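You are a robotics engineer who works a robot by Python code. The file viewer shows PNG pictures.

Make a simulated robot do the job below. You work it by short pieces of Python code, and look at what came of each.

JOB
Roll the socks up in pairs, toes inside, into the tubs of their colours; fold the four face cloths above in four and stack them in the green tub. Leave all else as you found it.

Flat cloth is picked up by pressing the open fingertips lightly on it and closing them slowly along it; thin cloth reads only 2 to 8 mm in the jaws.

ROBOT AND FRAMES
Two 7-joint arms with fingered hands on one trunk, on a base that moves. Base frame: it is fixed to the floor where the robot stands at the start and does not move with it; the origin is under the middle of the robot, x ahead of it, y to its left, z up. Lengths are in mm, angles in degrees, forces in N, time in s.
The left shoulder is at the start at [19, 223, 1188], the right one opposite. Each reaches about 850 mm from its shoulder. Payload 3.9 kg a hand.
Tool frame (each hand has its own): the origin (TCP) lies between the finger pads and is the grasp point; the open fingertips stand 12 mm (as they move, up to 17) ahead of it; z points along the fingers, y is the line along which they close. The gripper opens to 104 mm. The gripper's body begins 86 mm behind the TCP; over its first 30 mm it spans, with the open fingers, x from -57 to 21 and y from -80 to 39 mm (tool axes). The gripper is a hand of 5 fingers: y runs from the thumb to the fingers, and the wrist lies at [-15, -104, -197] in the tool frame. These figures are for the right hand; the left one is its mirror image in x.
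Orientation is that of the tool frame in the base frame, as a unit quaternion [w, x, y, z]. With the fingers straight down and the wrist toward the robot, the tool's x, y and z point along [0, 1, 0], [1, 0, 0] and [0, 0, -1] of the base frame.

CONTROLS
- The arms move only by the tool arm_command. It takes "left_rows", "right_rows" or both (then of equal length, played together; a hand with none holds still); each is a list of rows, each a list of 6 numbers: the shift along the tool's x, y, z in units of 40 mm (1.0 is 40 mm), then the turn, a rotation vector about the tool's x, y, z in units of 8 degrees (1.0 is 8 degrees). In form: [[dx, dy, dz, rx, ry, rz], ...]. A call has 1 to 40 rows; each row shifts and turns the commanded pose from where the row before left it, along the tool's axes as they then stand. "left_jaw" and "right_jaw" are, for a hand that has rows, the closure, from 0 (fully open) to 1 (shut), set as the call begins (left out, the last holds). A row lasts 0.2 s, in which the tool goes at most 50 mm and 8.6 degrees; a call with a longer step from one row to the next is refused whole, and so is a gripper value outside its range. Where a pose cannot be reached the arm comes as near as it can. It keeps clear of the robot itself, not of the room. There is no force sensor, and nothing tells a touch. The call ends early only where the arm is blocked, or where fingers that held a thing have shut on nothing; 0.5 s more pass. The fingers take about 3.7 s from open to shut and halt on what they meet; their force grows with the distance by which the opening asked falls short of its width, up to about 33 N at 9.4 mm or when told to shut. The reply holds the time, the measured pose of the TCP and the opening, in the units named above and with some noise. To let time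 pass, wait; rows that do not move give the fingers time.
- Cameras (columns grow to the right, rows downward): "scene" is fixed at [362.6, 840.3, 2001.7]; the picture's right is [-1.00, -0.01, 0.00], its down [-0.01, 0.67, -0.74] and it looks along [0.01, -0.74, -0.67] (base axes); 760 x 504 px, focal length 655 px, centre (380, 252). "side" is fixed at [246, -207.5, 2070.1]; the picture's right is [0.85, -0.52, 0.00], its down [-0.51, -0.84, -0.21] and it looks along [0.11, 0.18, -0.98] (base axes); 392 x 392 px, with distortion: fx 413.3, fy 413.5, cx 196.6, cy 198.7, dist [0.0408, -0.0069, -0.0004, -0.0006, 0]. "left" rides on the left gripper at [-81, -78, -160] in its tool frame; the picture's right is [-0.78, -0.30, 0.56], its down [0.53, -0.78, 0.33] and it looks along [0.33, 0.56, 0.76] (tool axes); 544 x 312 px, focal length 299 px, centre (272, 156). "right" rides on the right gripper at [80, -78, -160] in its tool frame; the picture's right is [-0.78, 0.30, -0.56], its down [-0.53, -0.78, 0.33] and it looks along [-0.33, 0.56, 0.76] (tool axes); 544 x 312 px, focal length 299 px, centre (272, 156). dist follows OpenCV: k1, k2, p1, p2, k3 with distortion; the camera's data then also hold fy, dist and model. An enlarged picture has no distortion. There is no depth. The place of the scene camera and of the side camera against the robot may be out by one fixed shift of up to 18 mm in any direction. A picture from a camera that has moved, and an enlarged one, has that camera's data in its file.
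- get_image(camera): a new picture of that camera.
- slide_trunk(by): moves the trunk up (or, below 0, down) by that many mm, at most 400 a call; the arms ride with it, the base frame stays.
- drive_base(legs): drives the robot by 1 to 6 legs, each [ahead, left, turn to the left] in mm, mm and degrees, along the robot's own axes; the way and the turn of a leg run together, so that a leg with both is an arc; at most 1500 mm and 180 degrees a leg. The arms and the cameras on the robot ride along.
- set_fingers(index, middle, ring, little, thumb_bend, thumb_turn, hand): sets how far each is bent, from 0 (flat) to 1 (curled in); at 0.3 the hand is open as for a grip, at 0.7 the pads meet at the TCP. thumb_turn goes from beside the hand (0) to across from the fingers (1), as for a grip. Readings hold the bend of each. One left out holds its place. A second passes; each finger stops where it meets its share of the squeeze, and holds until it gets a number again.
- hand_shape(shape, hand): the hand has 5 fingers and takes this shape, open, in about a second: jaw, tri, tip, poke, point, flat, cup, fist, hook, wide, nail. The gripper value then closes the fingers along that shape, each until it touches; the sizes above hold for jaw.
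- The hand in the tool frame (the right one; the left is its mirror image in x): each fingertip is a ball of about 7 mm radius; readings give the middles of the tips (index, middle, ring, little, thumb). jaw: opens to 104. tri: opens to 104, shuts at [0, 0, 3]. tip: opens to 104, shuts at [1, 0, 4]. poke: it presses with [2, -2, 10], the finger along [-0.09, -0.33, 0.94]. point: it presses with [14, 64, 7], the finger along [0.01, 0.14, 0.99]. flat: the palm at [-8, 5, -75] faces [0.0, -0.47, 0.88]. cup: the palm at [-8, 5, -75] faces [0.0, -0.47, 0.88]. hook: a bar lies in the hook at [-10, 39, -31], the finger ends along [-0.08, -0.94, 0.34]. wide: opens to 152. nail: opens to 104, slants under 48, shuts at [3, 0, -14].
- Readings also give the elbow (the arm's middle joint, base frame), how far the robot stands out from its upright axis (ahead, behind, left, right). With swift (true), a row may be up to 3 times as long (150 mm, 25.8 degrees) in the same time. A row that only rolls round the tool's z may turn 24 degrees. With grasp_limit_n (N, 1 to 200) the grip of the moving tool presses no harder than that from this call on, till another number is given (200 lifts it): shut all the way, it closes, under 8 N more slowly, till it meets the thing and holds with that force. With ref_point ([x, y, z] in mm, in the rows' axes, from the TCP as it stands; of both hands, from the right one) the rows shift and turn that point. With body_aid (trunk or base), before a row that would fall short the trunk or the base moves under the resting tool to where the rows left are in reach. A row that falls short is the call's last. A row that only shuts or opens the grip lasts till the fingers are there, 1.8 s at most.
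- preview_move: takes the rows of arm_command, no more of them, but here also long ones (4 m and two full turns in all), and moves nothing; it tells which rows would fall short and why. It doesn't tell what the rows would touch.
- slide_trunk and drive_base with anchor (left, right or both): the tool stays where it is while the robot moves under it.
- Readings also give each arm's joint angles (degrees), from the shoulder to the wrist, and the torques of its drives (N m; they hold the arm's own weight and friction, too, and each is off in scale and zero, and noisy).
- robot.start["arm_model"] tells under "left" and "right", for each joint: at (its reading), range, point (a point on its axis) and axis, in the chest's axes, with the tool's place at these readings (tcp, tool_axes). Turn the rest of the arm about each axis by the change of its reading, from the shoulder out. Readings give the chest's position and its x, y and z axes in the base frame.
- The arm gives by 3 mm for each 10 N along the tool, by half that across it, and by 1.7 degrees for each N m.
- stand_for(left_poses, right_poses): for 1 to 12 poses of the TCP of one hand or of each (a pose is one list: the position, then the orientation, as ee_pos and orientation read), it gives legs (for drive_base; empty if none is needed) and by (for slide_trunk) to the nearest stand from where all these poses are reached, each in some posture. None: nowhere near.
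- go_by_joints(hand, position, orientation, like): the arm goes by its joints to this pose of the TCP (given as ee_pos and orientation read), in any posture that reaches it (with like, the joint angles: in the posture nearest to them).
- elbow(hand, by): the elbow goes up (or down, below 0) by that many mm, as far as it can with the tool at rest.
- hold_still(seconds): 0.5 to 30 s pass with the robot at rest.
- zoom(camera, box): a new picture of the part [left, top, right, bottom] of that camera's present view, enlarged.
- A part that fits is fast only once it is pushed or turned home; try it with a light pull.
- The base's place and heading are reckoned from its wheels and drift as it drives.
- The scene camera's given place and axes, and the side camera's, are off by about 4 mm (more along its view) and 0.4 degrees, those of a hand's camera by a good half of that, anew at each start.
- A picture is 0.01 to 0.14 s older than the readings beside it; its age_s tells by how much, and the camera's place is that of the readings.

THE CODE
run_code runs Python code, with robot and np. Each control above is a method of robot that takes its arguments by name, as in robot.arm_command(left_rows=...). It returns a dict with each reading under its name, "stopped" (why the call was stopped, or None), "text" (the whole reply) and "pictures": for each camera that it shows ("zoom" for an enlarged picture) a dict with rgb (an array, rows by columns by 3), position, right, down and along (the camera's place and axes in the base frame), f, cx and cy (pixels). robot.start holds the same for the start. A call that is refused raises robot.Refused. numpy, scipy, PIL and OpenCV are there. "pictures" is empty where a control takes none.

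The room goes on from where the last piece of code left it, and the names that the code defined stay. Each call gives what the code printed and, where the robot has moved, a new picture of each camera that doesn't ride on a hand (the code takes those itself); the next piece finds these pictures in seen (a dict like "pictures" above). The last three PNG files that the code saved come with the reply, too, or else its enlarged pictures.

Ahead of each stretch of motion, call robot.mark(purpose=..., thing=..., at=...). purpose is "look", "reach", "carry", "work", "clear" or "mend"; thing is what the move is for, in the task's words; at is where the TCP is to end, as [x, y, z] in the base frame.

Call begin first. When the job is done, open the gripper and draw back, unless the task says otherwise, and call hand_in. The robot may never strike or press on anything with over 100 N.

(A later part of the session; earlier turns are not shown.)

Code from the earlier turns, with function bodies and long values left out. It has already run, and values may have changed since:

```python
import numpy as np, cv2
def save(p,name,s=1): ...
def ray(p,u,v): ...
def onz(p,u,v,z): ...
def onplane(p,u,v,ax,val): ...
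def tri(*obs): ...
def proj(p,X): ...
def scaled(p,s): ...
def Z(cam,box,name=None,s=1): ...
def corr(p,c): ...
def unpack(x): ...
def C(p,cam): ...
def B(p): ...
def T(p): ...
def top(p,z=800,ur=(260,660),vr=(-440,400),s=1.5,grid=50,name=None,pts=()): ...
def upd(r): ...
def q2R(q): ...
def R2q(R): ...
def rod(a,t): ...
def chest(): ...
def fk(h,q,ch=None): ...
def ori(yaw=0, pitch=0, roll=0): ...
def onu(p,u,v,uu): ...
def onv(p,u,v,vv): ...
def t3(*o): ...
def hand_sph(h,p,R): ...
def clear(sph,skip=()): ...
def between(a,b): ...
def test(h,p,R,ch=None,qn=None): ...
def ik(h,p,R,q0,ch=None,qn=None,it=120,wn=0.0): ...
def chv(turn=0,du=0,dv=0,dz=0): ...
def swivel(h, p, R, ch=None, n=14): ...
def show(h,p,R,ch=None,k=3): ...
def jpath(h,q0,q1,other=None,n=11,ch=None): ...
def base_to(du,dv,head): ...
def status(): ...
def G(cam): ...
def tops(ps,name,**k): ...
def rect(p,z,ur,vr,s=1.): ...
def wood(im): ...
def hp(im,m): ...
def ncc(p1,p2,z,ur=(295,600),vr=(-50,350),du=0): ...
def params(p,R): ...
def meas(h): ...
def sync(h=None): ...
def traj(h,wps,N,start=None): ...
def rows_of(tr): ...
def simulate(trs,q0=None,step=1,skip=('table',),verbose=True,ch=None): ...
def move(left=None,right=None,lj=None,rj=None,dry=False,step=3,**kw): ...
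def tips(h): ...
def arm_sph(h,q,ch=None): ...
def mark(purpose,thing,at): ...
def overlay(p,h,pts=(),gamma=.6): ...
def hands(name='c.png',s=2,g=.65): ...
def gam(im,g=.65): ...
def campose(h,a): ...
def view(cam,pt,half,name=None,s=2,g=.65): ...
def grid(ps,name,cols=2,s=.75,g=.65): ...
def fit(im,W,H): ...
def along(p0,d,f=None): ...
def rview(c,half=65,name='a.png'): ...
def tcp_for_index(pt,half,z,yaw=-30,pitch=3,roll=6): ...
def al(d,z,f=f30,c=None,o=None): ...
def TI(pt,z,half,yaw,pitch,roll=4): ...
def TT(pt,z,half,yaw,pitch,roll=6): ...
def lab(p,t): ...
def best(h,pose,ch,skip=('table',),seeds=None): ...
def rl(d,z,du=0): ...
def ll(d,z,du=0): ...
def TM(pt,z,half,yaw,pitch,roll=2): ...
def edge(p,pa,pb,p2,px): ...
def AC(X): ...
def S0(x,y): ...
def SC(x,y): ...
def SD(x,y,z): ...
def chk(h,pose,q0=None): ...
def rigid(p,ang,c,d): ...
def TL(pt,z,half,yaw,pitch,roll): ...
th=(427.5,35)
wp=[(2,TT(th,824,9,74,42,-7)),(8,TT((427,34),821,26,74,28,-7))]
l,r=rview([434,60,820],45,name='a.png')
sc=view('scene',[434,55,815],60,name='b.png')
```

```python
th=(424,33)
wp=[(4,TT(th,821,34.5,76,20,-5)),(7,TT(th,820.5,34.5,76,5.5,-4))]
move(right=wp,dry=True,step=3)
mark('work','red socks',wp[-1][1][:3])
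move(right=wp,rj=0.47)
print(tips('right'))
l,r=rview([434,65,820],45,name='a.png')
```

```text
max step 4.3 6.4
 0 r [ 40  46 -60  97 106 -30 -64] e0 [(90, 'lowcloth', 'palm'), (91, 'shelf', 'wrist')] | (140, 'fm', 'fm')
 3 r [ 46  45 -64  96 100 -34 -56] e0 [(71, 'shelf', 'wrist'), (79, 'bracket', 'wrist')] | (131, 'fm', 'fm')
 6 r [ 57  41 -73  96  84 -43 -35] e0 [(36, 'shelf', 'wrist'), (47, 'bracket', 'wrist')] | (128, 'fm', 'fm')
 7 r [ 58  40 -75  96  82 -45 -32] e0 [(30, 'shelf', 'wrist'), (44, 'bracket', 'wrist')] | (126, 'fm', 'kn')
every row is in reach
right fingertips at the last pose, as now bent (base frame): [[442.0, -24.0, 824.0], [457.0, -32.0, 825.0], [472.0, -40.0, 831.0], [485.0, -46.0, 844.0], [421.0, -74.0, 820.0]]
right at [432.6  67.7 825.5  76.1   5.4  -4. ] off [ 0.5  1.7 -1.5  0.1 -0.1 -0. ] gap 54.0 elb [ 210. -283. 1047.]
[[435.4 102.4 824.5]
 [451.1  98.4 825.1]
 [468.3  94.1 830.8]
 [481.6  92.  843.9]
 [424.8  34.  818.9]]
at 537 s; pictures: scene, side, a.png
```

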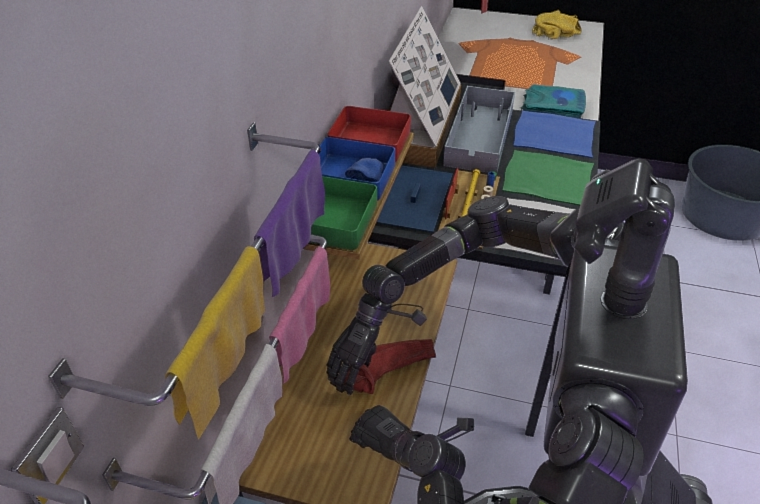

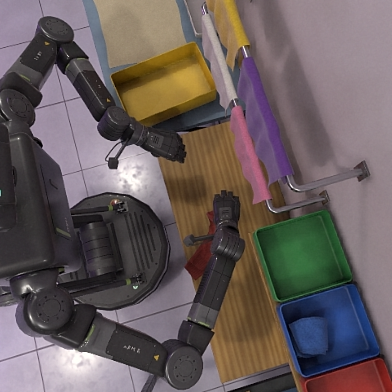

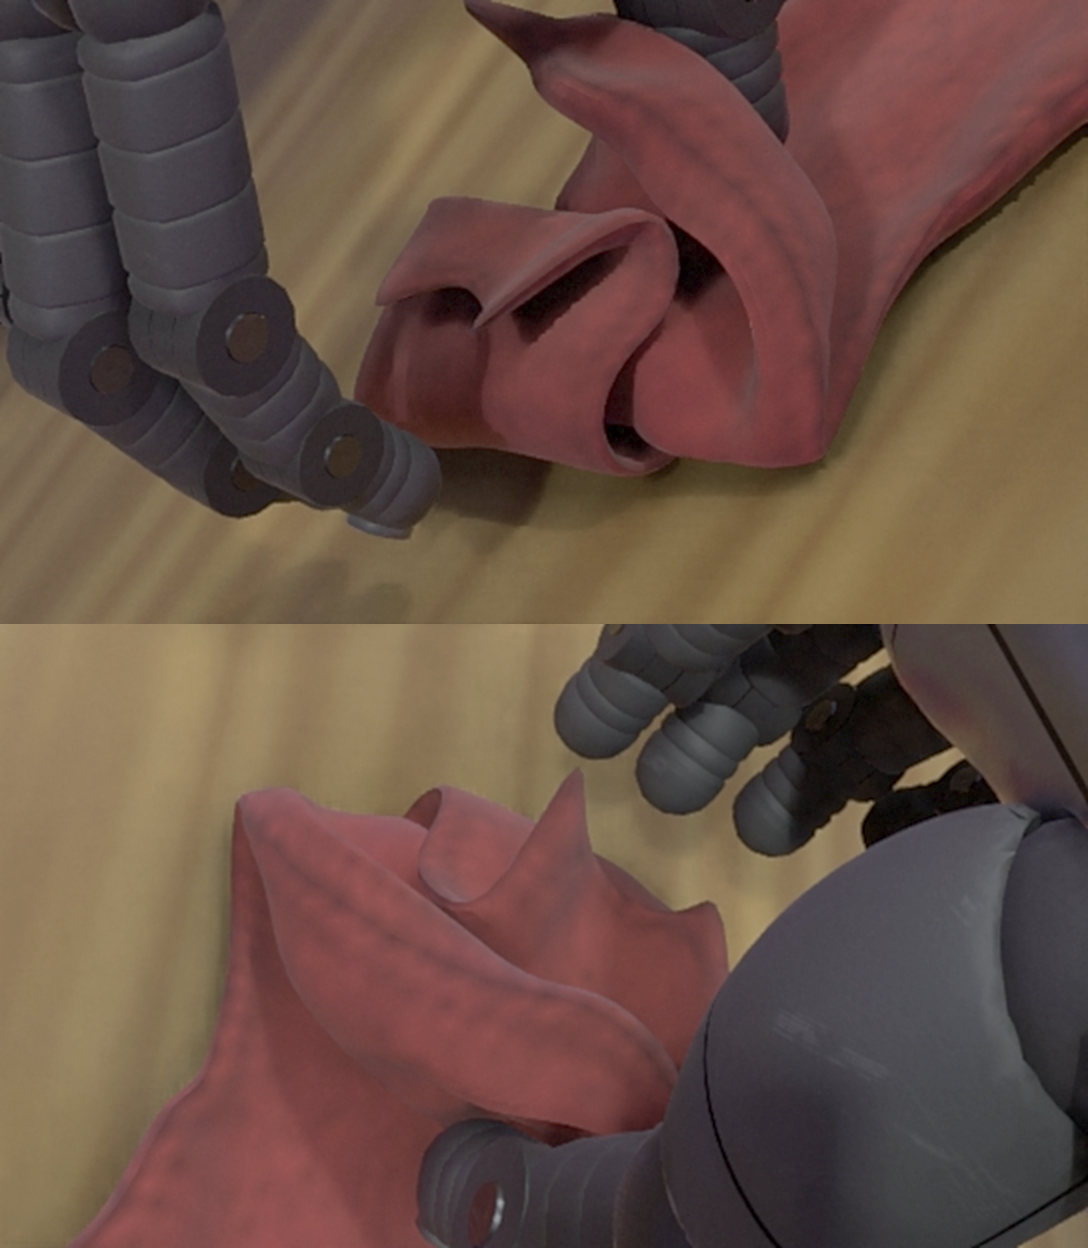

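```python
def TIx(v,z,pit,yaw=74): 
    u=435-(102-v)*0.24
    return TI((u,v),z,34,yaw,pit,-4)
wp=[(2,TIx(88,828.5,8,76)),(5,TIx(64,832.5,12,74)),(8,TIx(40,834,14,71)),(11,TIx(18,832,13,68))]
print([np.round(w[1],1) for w in wp])
move(right=wp,dry=True,step=4)
mark('work','red socks',wp[-1][1][:3])
move(right=wp[:2])
print(tips('right'))
l,r=rview([430,55,822],45,name='a.png')
```

```text
[array([423.1,  54.9, 827.4,  76. ,   8. ,  -4. ]), array([416.3,  31.4, 829. ,  74. ,  12. ,  -4. ]), array([408.8,   8. , 829.4,  71. ,  14. ,  -4. ]), array([401.9, -13.4, 827.9,  68. ,  13. ,  -4. ])]
max step 9.3 1.6
 0 r [ 58  40 -75  96  82 -45 -32] e0 [(30, 'shelf', 'wrist'), (44, 'bracket', 'wrist')] | (127, 'fm', 'kn')
 4 r [ 54  47 -72 100  88 -40 -39] e0 [(51, 'shelf', 'wrist'), (63, 'bracket', 'wrist')] | (145, 'fm', 'fm')
 8 r [ 50  54 -70 103  91 -35 -41] e0 [(72, 'shelf', 'wrist'), (89, 'bracket', 'wrist')] | (171, 'fm', 'fm')
11 r [ 49  57 -70 105  89 -33 -38] e0 [(81, 'shelf', 'wrist'), (98, 'tubs', 'wrist')] | (190, 'fm', 'fm')
every row is in reach
right fingertips at the last pose, as now bent (base frame): [[401.0, -88.0, 830.0], [414.0, -98.0, 831.0], [427.0, -108.0, 837.0], [438.0, -118.0, 850.0], [364.0, -145.0, 816.0]]
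right at [416.6  31.8 828.1  74.1  12.   -4.1] off [ 0.3  0.5 -0.9  0.1 -0.  -0.1] gap 54.0 elb [ 169. -321. 1046.]
[[ 4.206e+02  6.630e+01  8.311e+02]
 [ 4.362e+02  6.160e+01  8.316e+02]
 [ 4.530e+02  5.610e+01  8.372e+02]
 [ 4.658e+02  5.210e+01  8.504e+02]
 [ 4.078e+02 -7.000e-01  8.176e+02]]
at 539 s; pictures: scene, side, a.png
```

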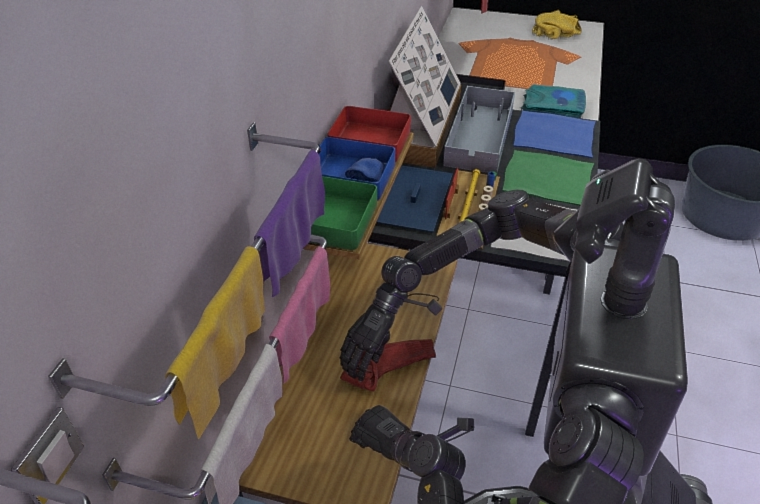

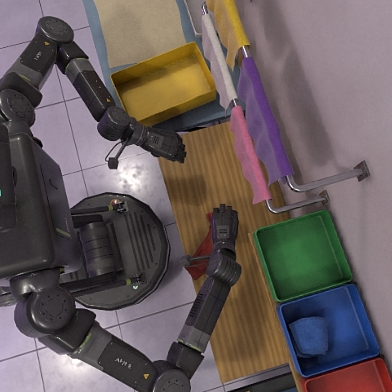

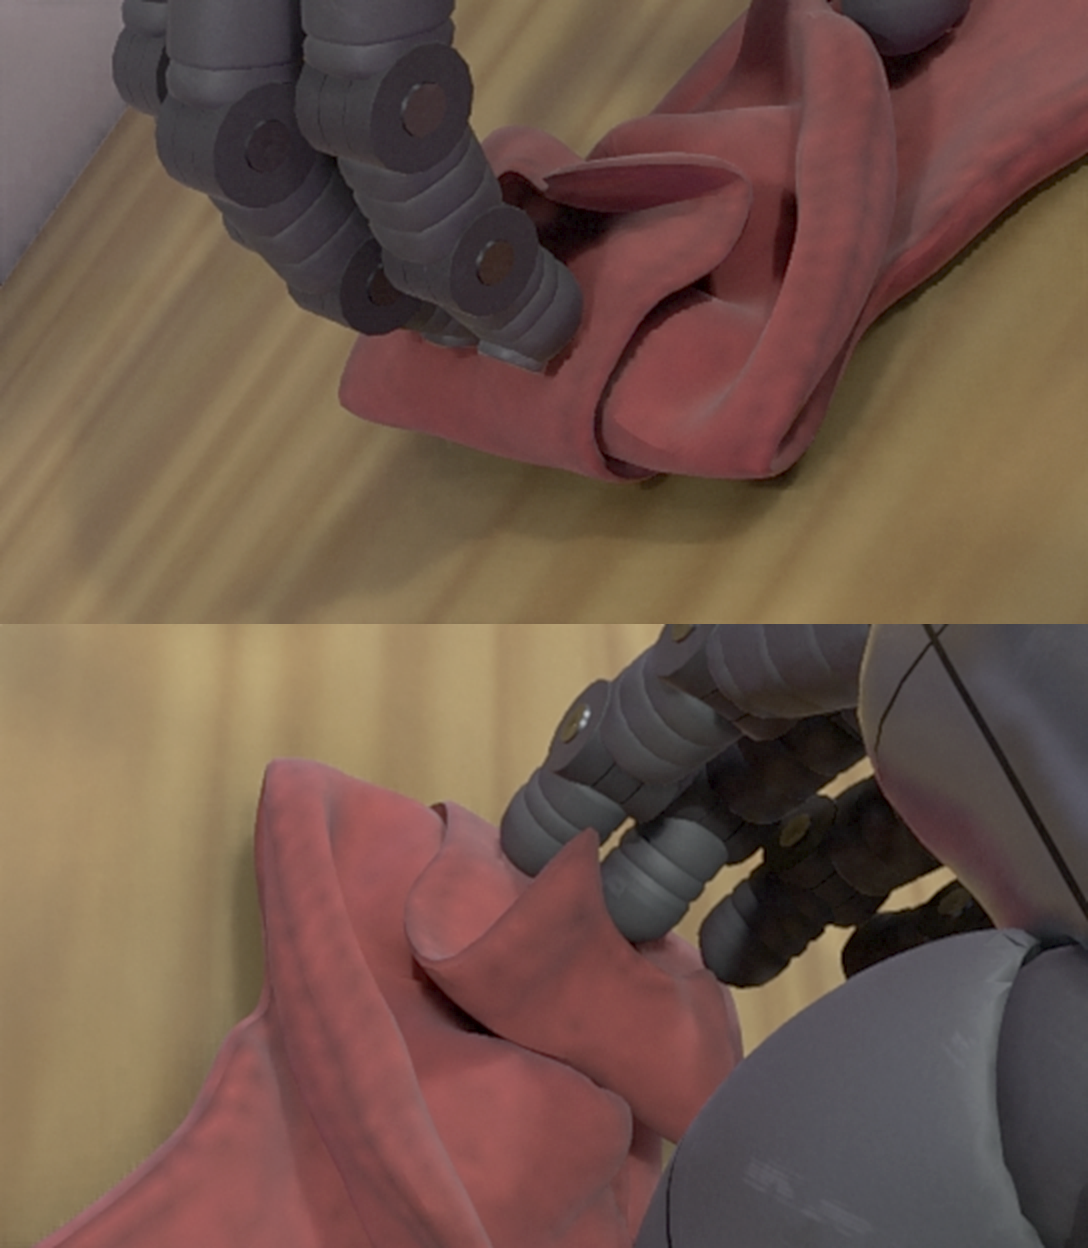

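```python
wp=[(3,TIx(42,833,13,71)),(6,TIx(20,831,12,68))]
mark('work','red socks',wp[-1][1][:3])
move(right=wp)
print(tips('right'))
l,r=rview([425,35,820],50,name='a.png')
sc=view('scene',[425,30,815],65,name='b.png')
```

```text
right at [402.4 -10.5 826.9  68.   12.2  -4.2] off [ 0.1  1.  -0.6  0.   0.2 -0.2] gap 54.0 elb [ 136. -350. 1062.]
[[410.1  23.3 830. ]
 [425.1  17.1 830.5]
 [441.2   9.8 836.2]
 [453.5   4.4 849.4]
 [390.4 -41.9 816.3]]
at 540 s; pictures: scene, side, a.png, b.png
```

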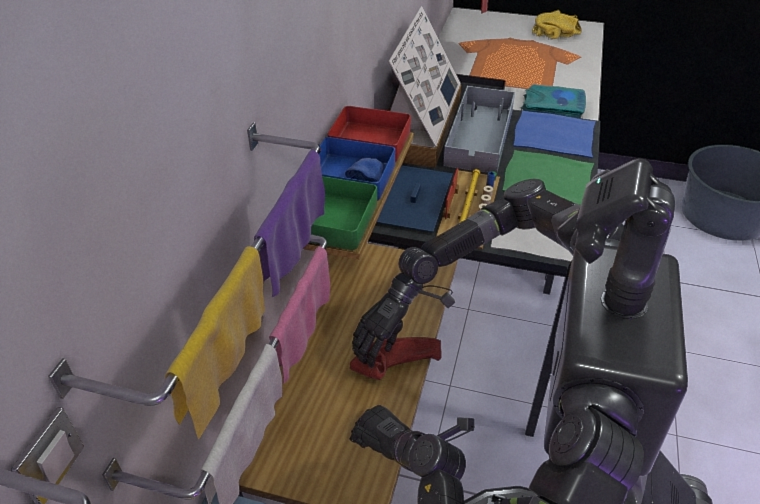

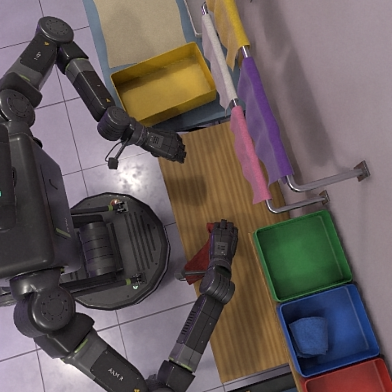

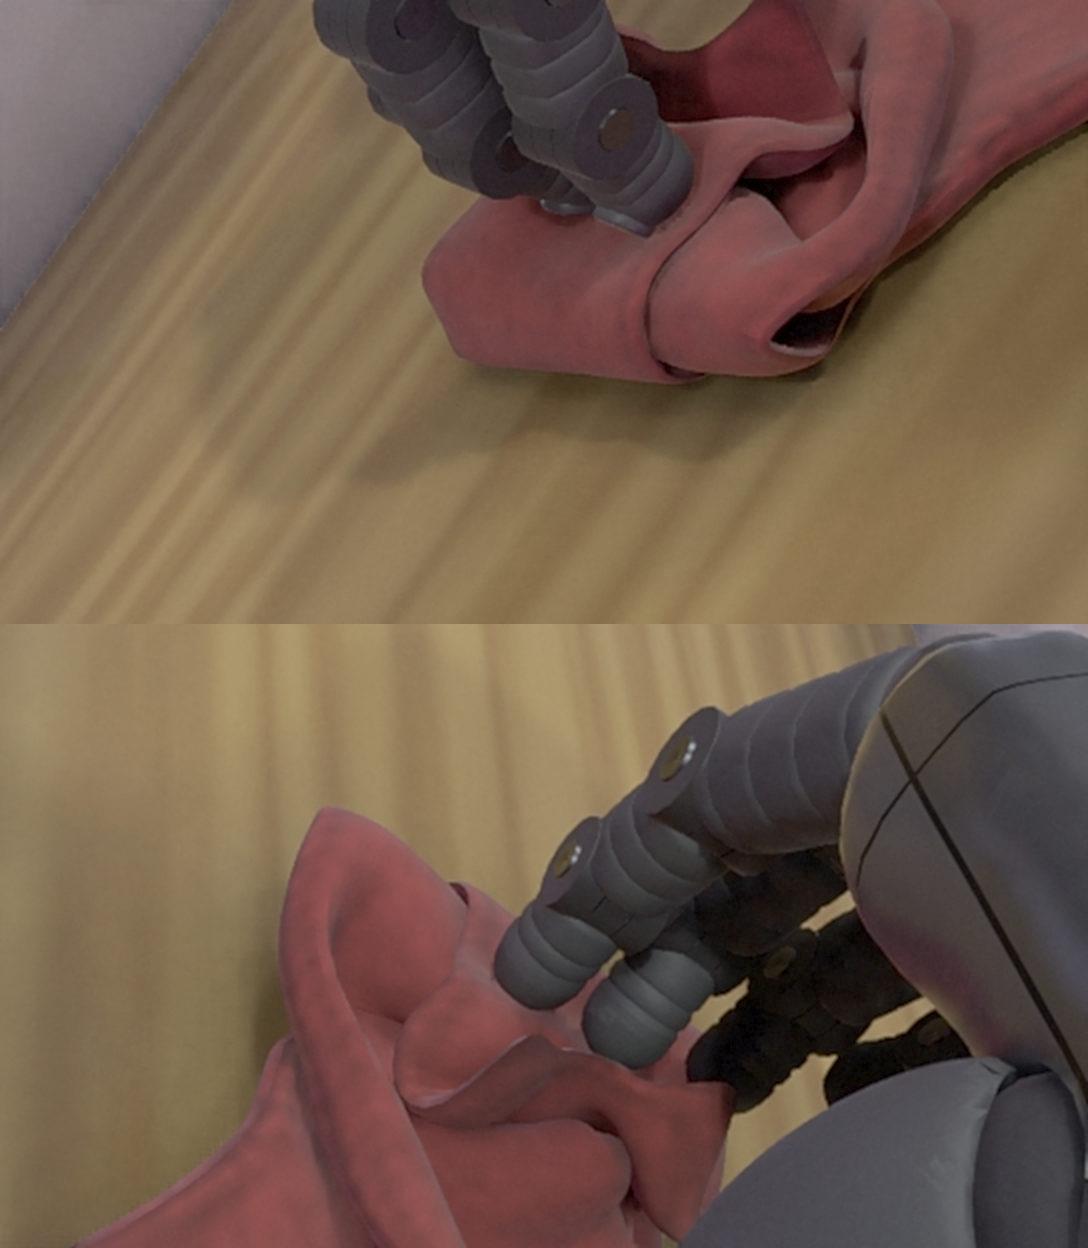

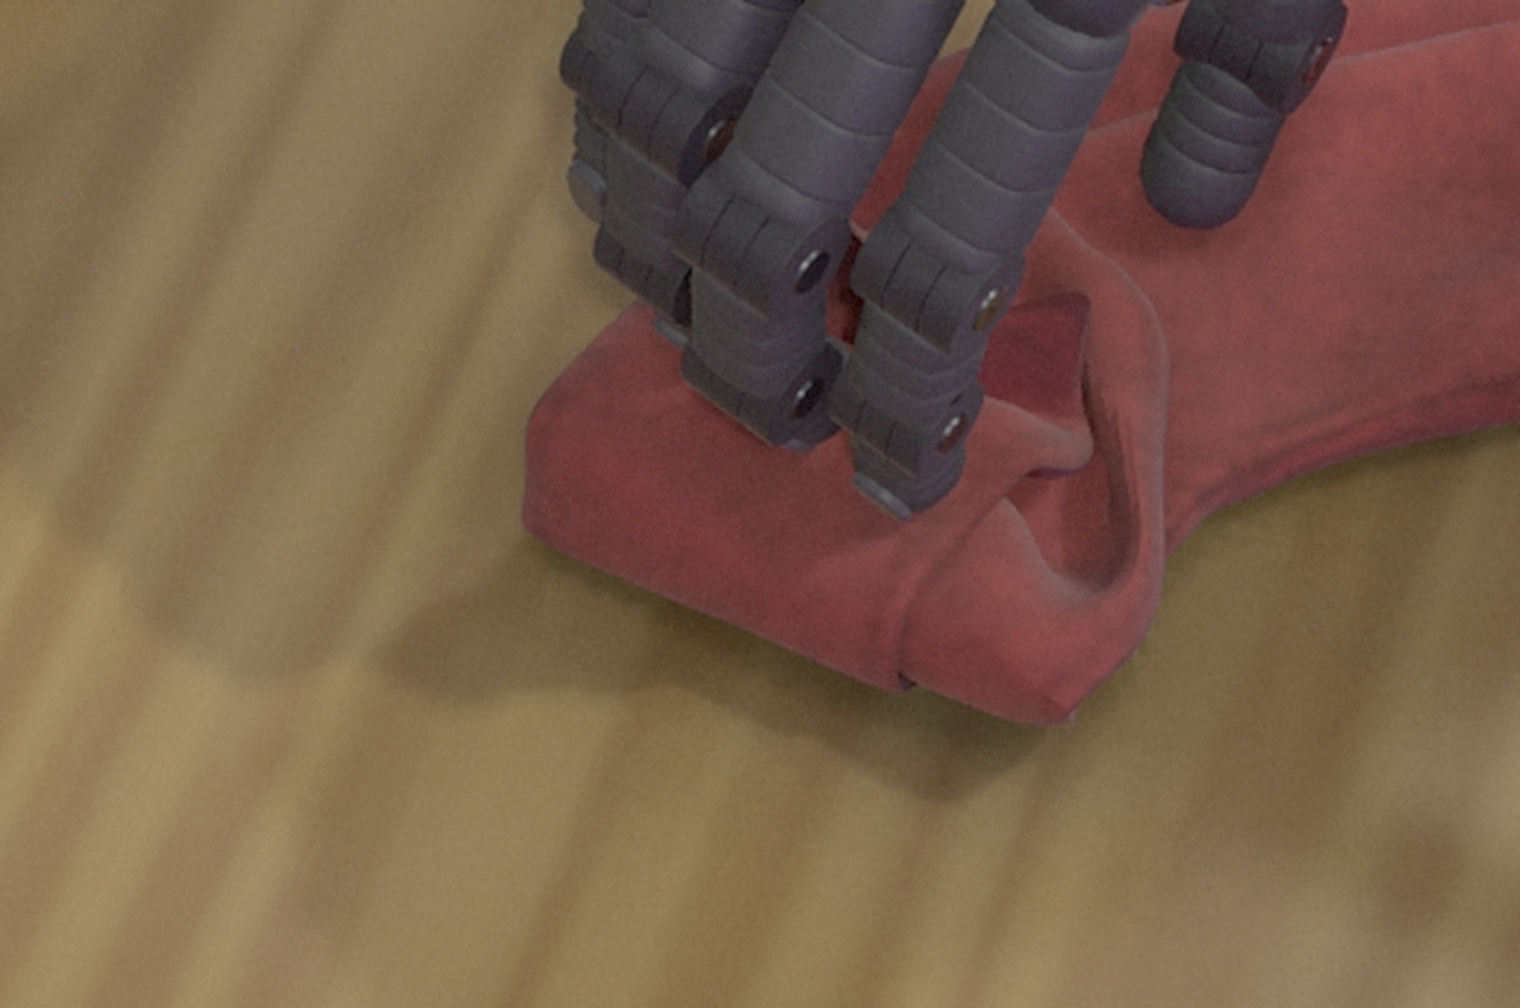

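```python
l2,r2=rview([405,-5,818],60,name='a.png')
sd=view('side',[370,-20,805],130,name='c.png')
sc2=view('scene',[380,-20,805],110)
tops([sd,sc2],'b.png',z=806,ur=(240,480),vr=(-140,90),s=3.8,grid=20)
```

```text
at 540 s; pictures: a.png, c.png, b.png
```

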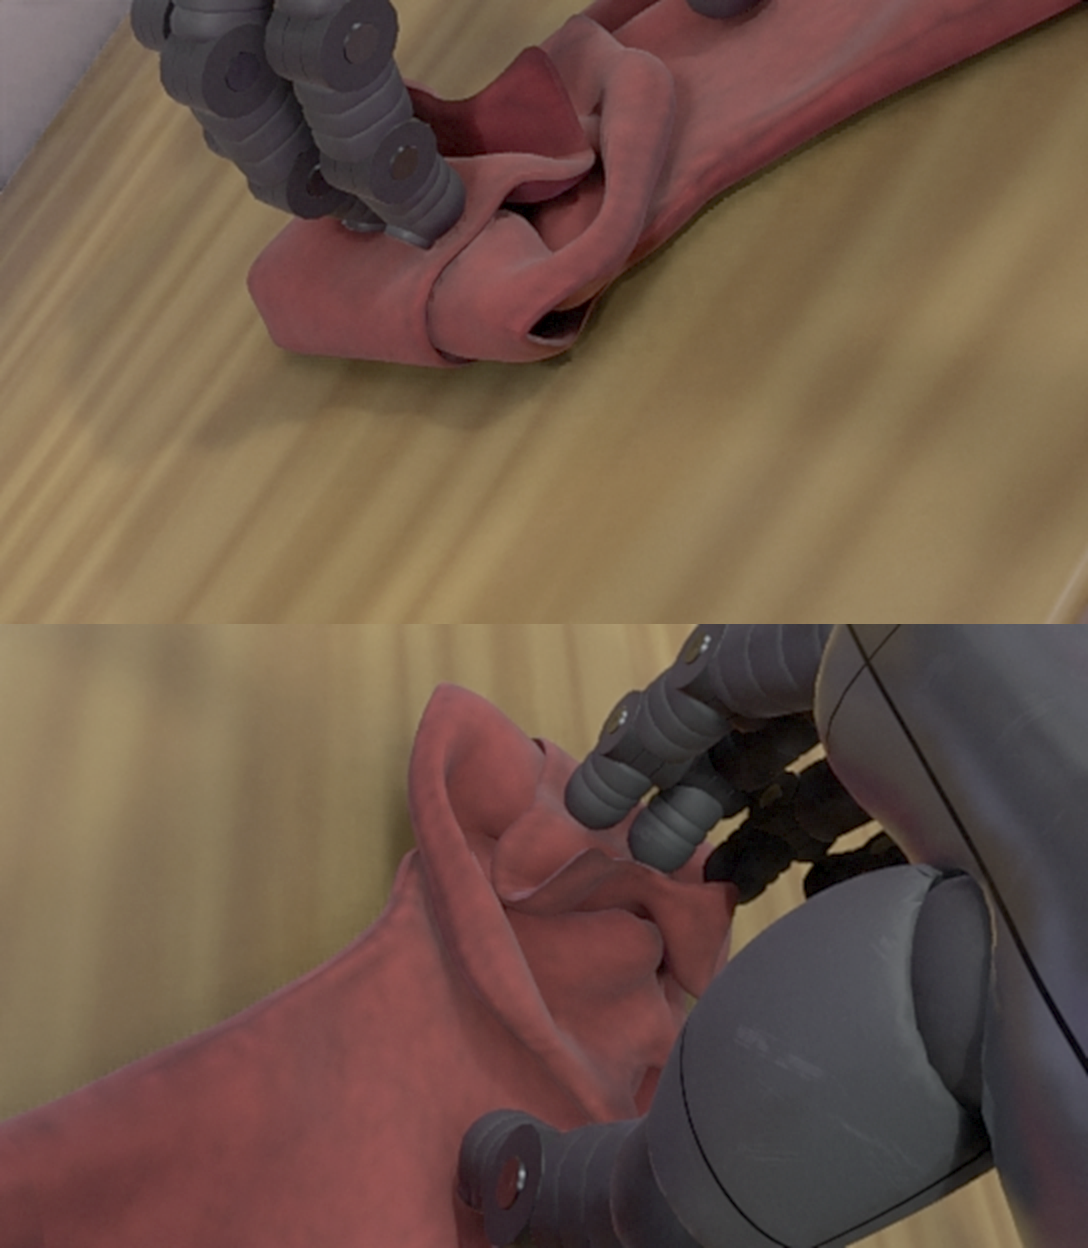

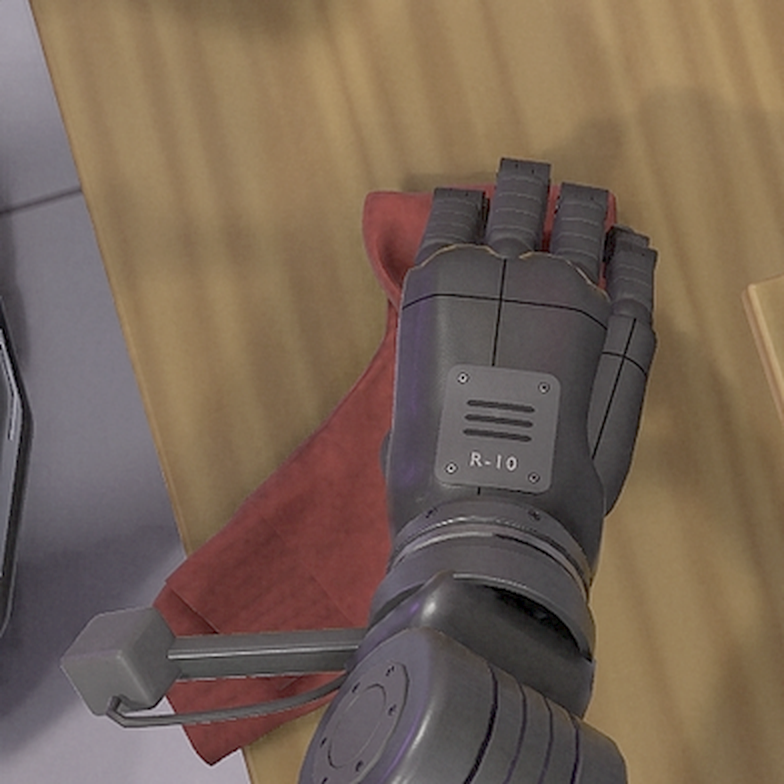

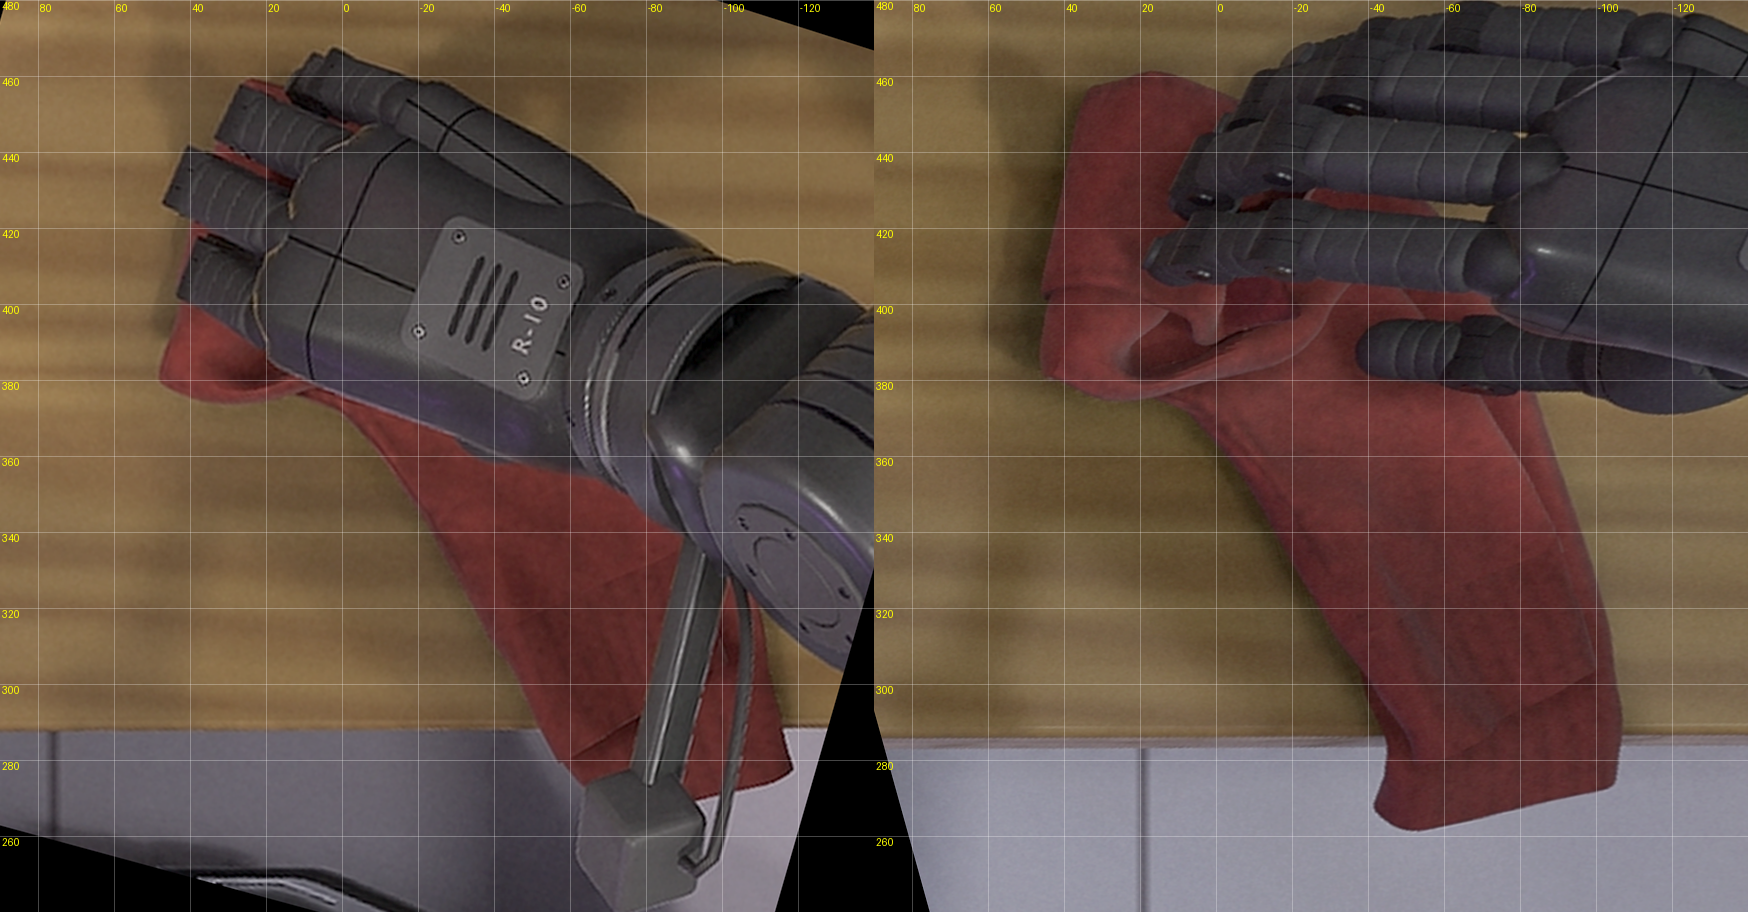

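```python
w1=[(2,TT((391,-41),810,34,68,20,-4)),(4,TT((396,-36),809.5,34,68,24,-4)),(8,TT((415,-15),809.5,34,68,25,-4))]
move(right=w1,dry=True,step=4)
mark('work','red socks',w1[-1][1][:3])
move(right=w1)
print(tips('right'))
l,r=rview([428,20,818],50,name='a.png')
sc=view('scene',[390,0,805],110,name='b.png')
```

```text
max step 9.4 4.7
 0 r [ 50  57 -71 105  87 -34 -35] e0 [(79, 'shelf', 'wrist'), (95, 'tubs', 'wrist')] | (188, 'fm', 'fm')
 4 r [ 40  57 -64 102 110 -27 -62] e0 [(107, 'shelf', 'wrist'), (119, 'lowcloth', 'kn')] | (191, 'fm', 'fm')
 8 r [ 42  53 -64  98 109 -27 -61] e0 [(98, 'shelf', 'wrist'), (107, 'lowcloth', 'kn')] | (178, 'fm', 'fm')
every row is in reach
right fingertips at the last pose, as now bent (base frame): [[430.0, -70.0, 836.0], [443.0, -81.0, 837.0], [455.0, -92.0, 842.0], [464.0, -104.0, 855.0], [396.0, -124.0, 808.0]]
right at [425.9  12.  829.5  68.   24.7  -4.4] off [ 0.1 -0.4  2.7 -0.  -0.3 -0.4] gap 55.7 elb [ 130. -338. 1032.]
[[433.1  44.4 839.9]
 [448.   38.  840.4]
 [463.7  29.6 845.9]
 [474.8  21.6 858.8]
 [415.  -16.5 811.9]]
at 543 s; pictures: scene, side, a.png, b.png
```

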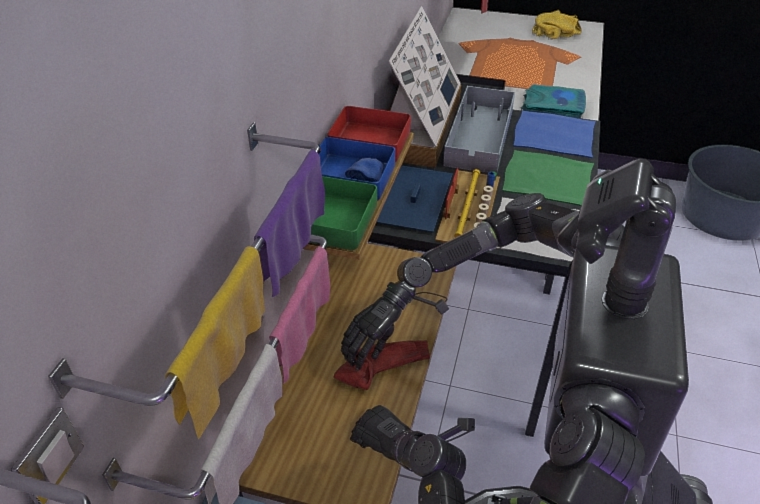

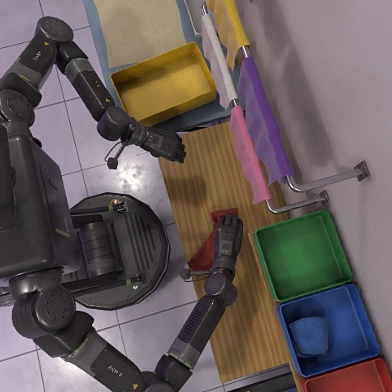

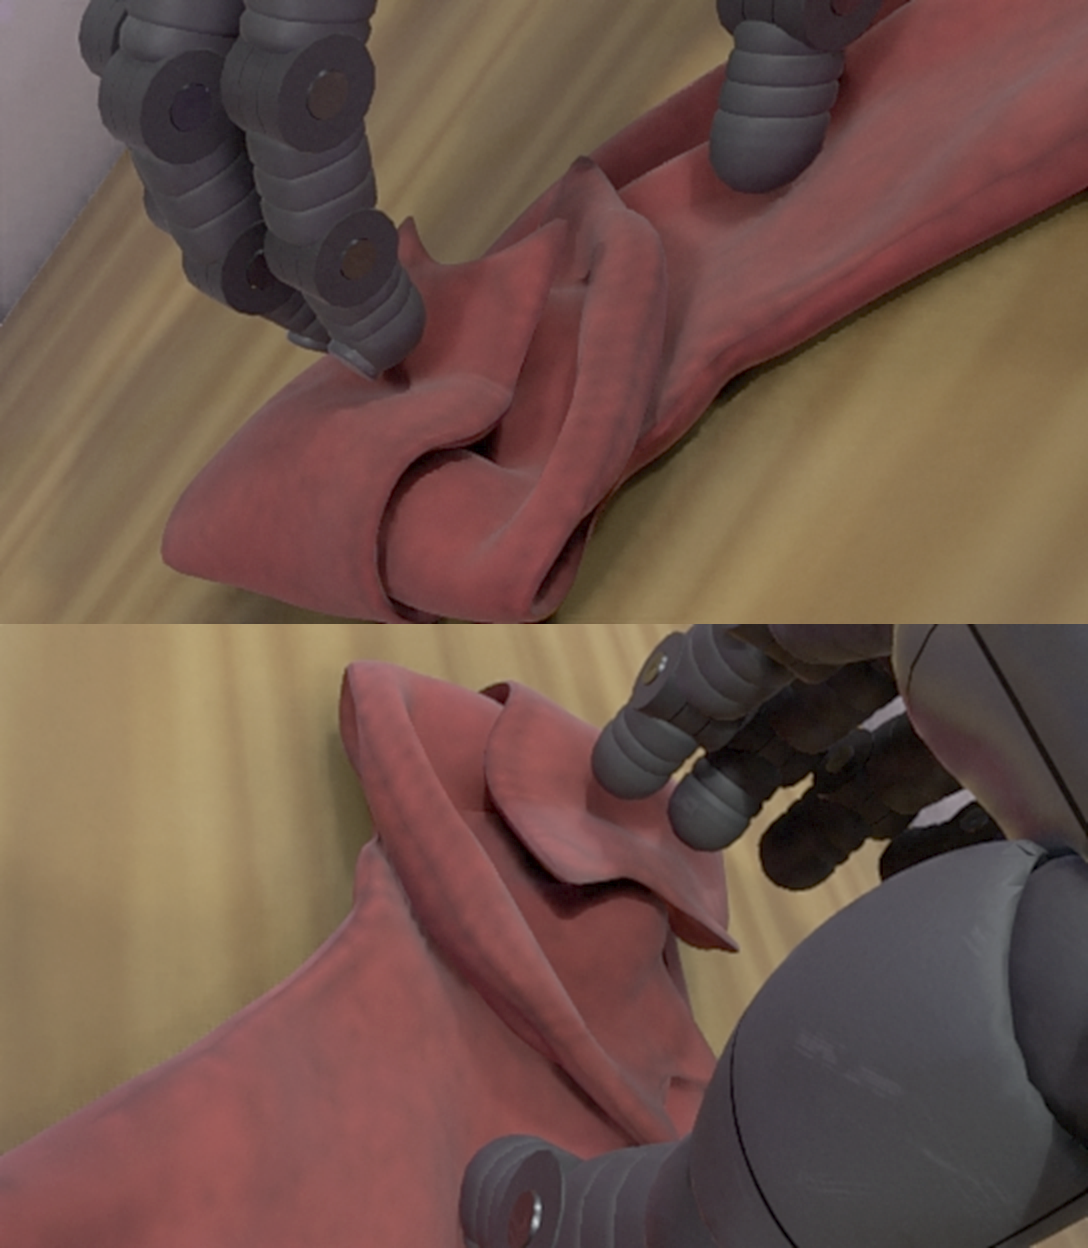

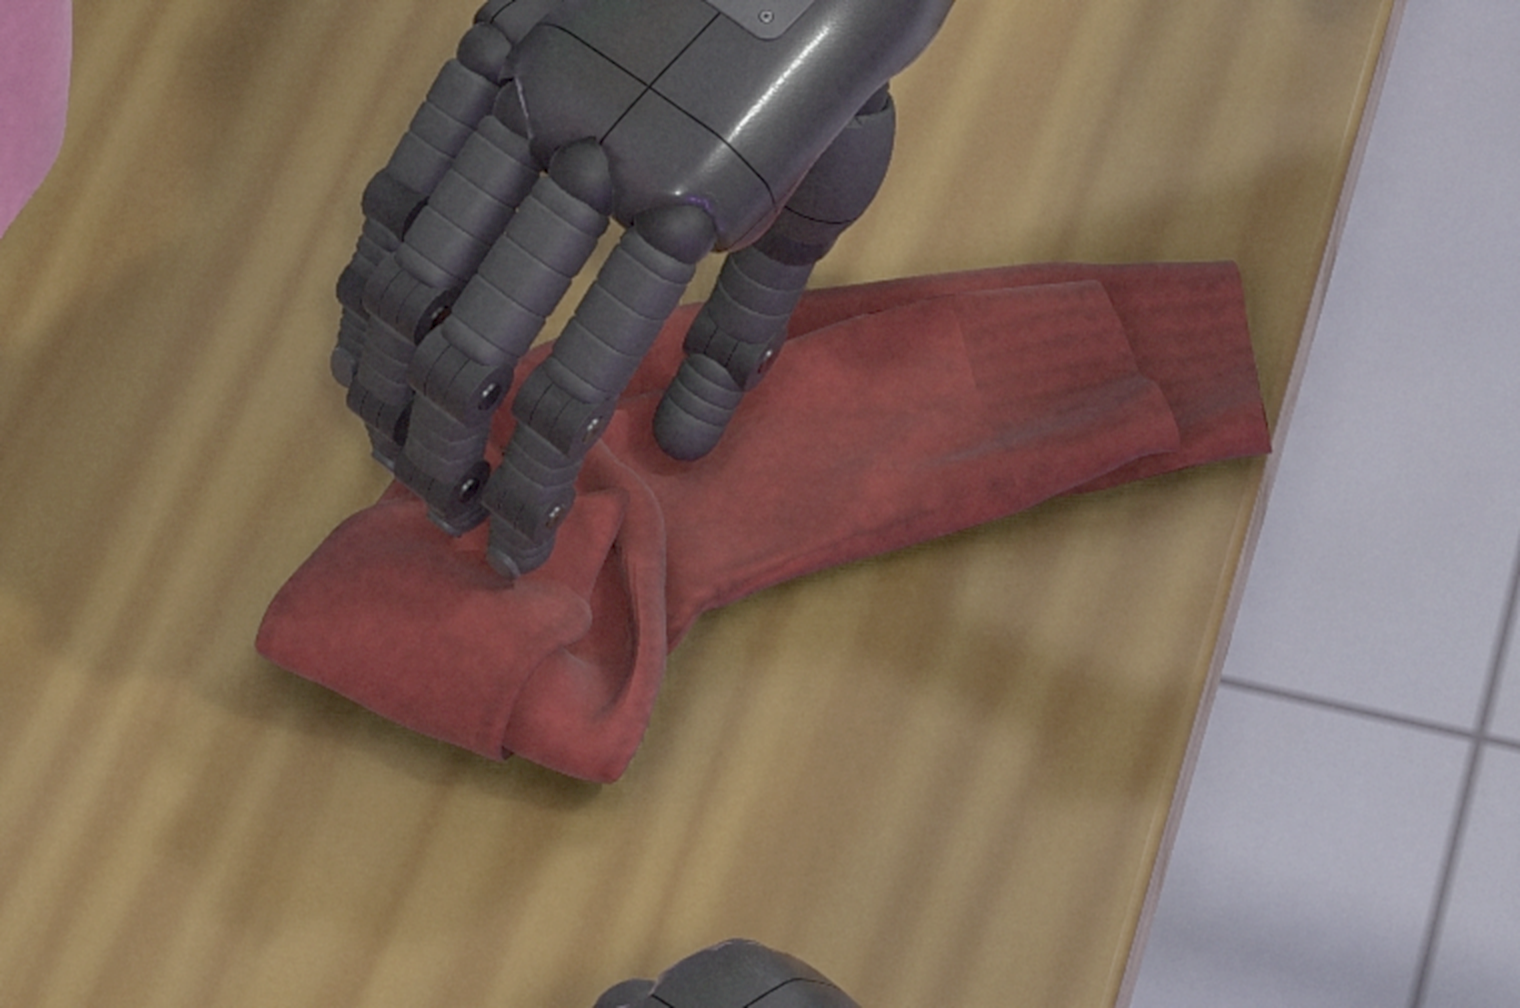

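```python
print('A in tip',t3((l,564,219),(sc,622,492)))
print('A out tip',t3((l,410,216),(r,738,951-624)))
print('B tip',T(onz(l,582,157,816)))
print('fold inner',t3((l,535,610),(r,347,668-624)), 'A fold inner',t3((l,385,590),(r,508,684-624)),'fold outer',t3((l,163,550),(sc,257,645)))
sd=view('side',[400,10,805],130,name='c.png')
tops([sd,sc],'b.png',z=808,ur=(270,510),vr=(-120,110),s=3.8,grid=20)
```

```text
A in tip (array([413.,  25., 836.]), [2.6, 2.6])
A out tip (array([451.,  11., 836.]), [0.6, 0.6])
B tip [446.7872566  -20.75935374 816.        ]
fold inner (array([402.,  74., 811.]), [0.7, 0.7]) A fold inner (array([429.,  74., 818.]), [3.9, 3.9]) fold outer (array([481.,  70., 818.]), [3.2, 3.2])
at 546 s; pictures: c.png, b.png
```

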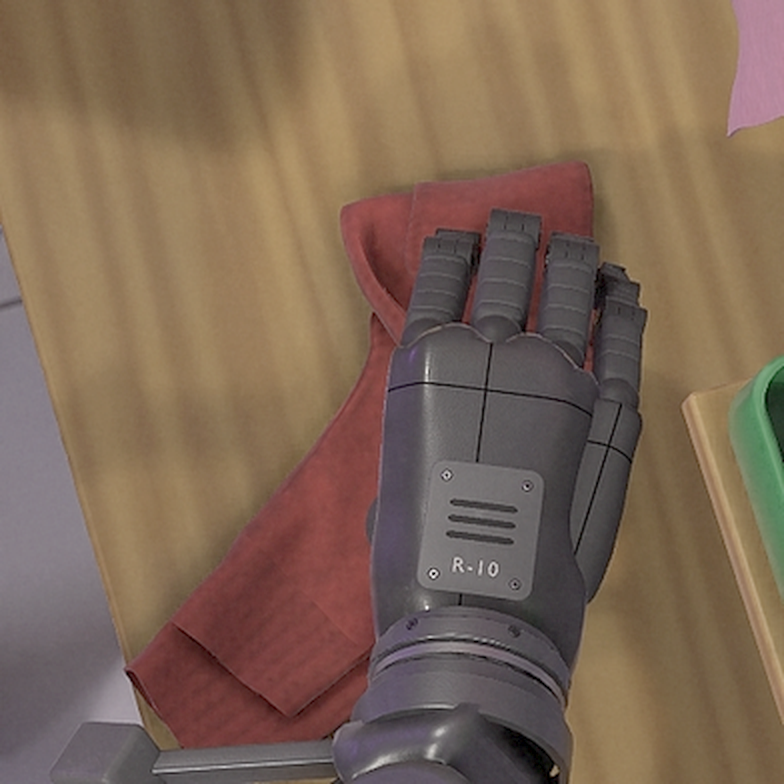

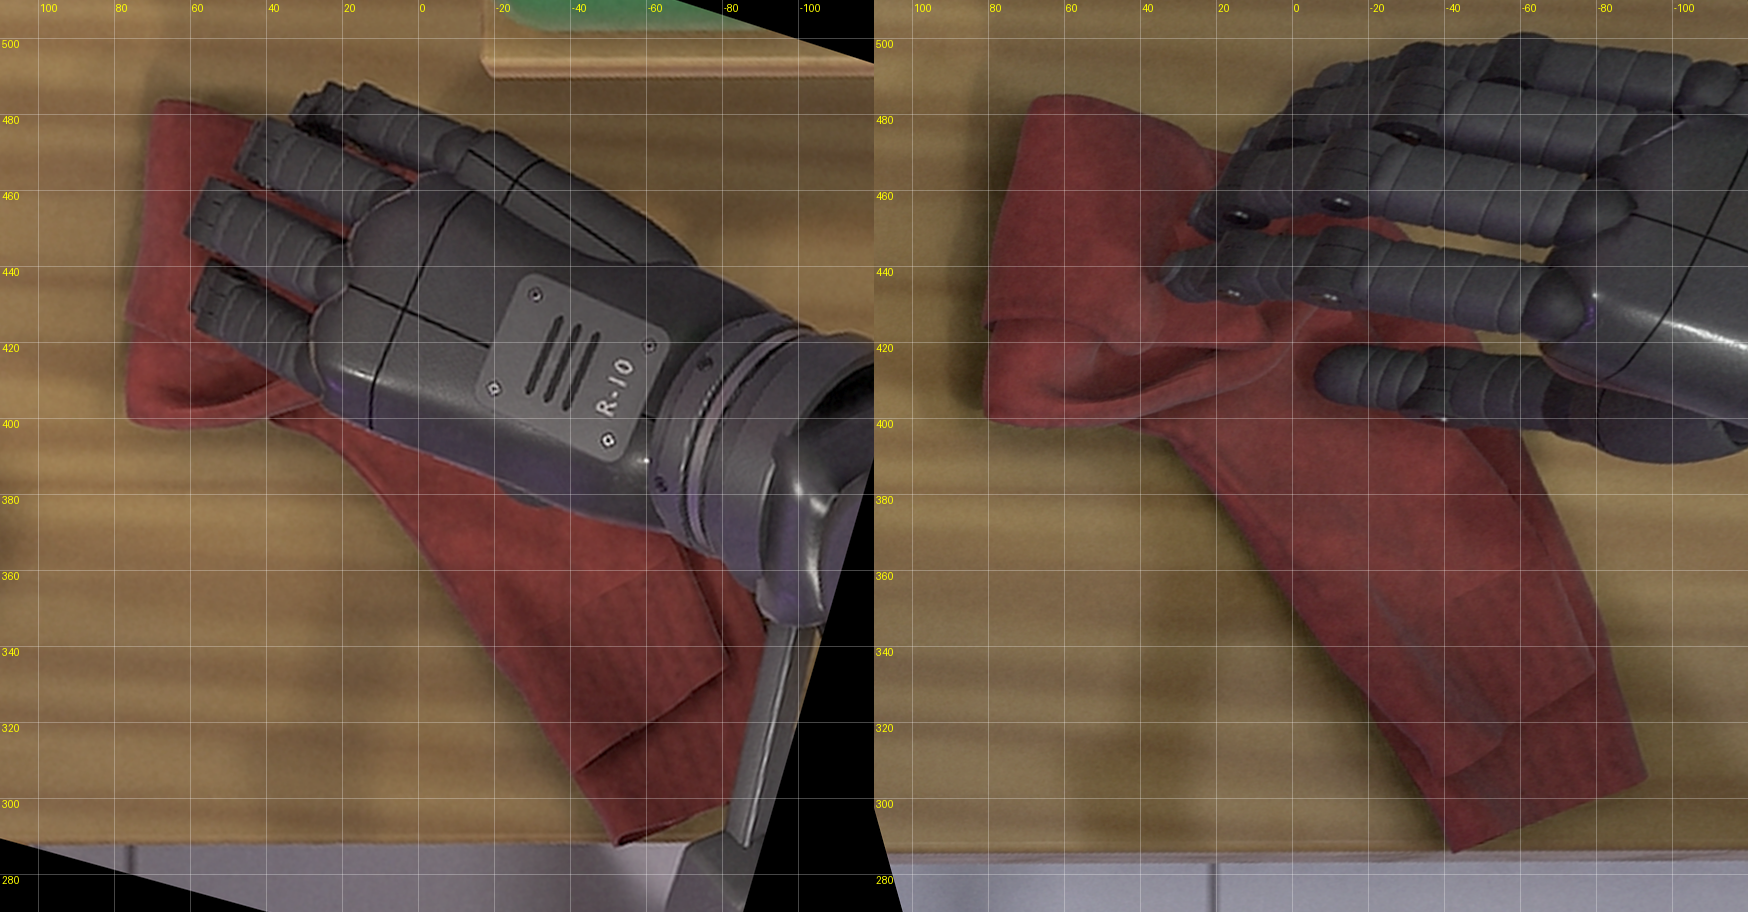

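```python
YW=76
def TF(pt,z,half,yaw,pitch,roll): return TM(pt,z,half,yaw,pitch,roll)
F=(451,86)
A1=TF((445,70),852,50,72,17,-6)
A2=TF(F,830,59,YW,7,-6)
A3=TF(F,811.5,59,YW,-1.5,-6)
A4=TF(F,811,39,YW,-2,-6)
for A in (A1,A2,A3,A4): print(np.round(A,1))
move(right=[(4,A1),(8,A2),(11,A3),(19,A4)],dry=True,step=2)
```

```text
[426.8  24.7 840.4  72.   17.   -6. ]
[433.5  29.6 826.   76.    7.   -6. ]
[433.5  29.7 816.2  76.   -1.5  -6. ]
[438.3  49.1 815.5  76.   -2.   -6. ]
max step 6.2 3.5
 0 r [ 41  52 -63  98 108 -27 -60] e0 [(98, 'shelf', 'wrist'), (107, 'lowcloth', 'kn')] | (178, 'fm', 'fm')
 2 r [ 46  52 -67 100 101 -28 -53] e0 [(83, 'shelf', 'wrist'), (97, 'lowcloth', 'kn')] | (170, 'fm', 'fm')
 4 r [ 52  51 -71 101  93 -32 -44] e0 [(62, 'shelf', 'wrist'), (76, 'bracket', 'wrist')] | (158, 'fm', 'fm')
 6 r [ 55  48 -73  99  90 -37 -42] e0 [(47, 'shelf', 'wrist'), (59, 'bracket', 'wrist')] | (156, 'fm', 'fm')
 8 r [ 58  46 -75  97  87 -42 -39] e0 [(38, 'shelf', 'wrist'), (48, 'bracket', 'wrist')] | (158, 'fm', 'fm')
10 r [ 61  43 -78  96  80 -47 -32] e0 [(30, 'shelf', 'wrist'), (41, 'bracket', 'wrist')] | (157, 'fm', 'kn')
12 r [ 62  42 -79  96  79 -48 -30] e0 [(28, 'shelf', 'wrist'), (39, 'bracket', 'wrist')] | (155, 'fm', 'kn')
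14 r [ 62  41 -79  95  78 -49 -30] e0 [(27, 'shelf', 'wrist'), (40, 'bracket', 'wrist')] | (151, 'fm', 'kn')
16 r [ 62  40 -80  95  78 -49 -29] e0 [(26, 'shelf', 'wrist'), (40, 'bracket', 'wrist')] | (145, 'fm', 'kn')
18 r [ 62  39 -80  94  77 -49 -28] e0 [(25, 'shelf', 'wrist'), (41, 'bracket', 'wrist')] | (141, 'fm', 'kn')
19 r [ 62  39 -80  94  77 -49 -28] e0 [(25, 'shelf', 'wrist'), (41, 'bracket', 'wrist')] | (141, 'fm', 'kn')
every row is in reach
right fingertips at the last pose, as now bent (base frame): [[448.0, -35.0, 808.0], [463.0, -44.0, 810.0], [478.0, -51.0, 816.0], [491.0, -55.0, 829.0], [419.0, -99.0, 812.0]]
at 549 s; pictures: scene, side
```

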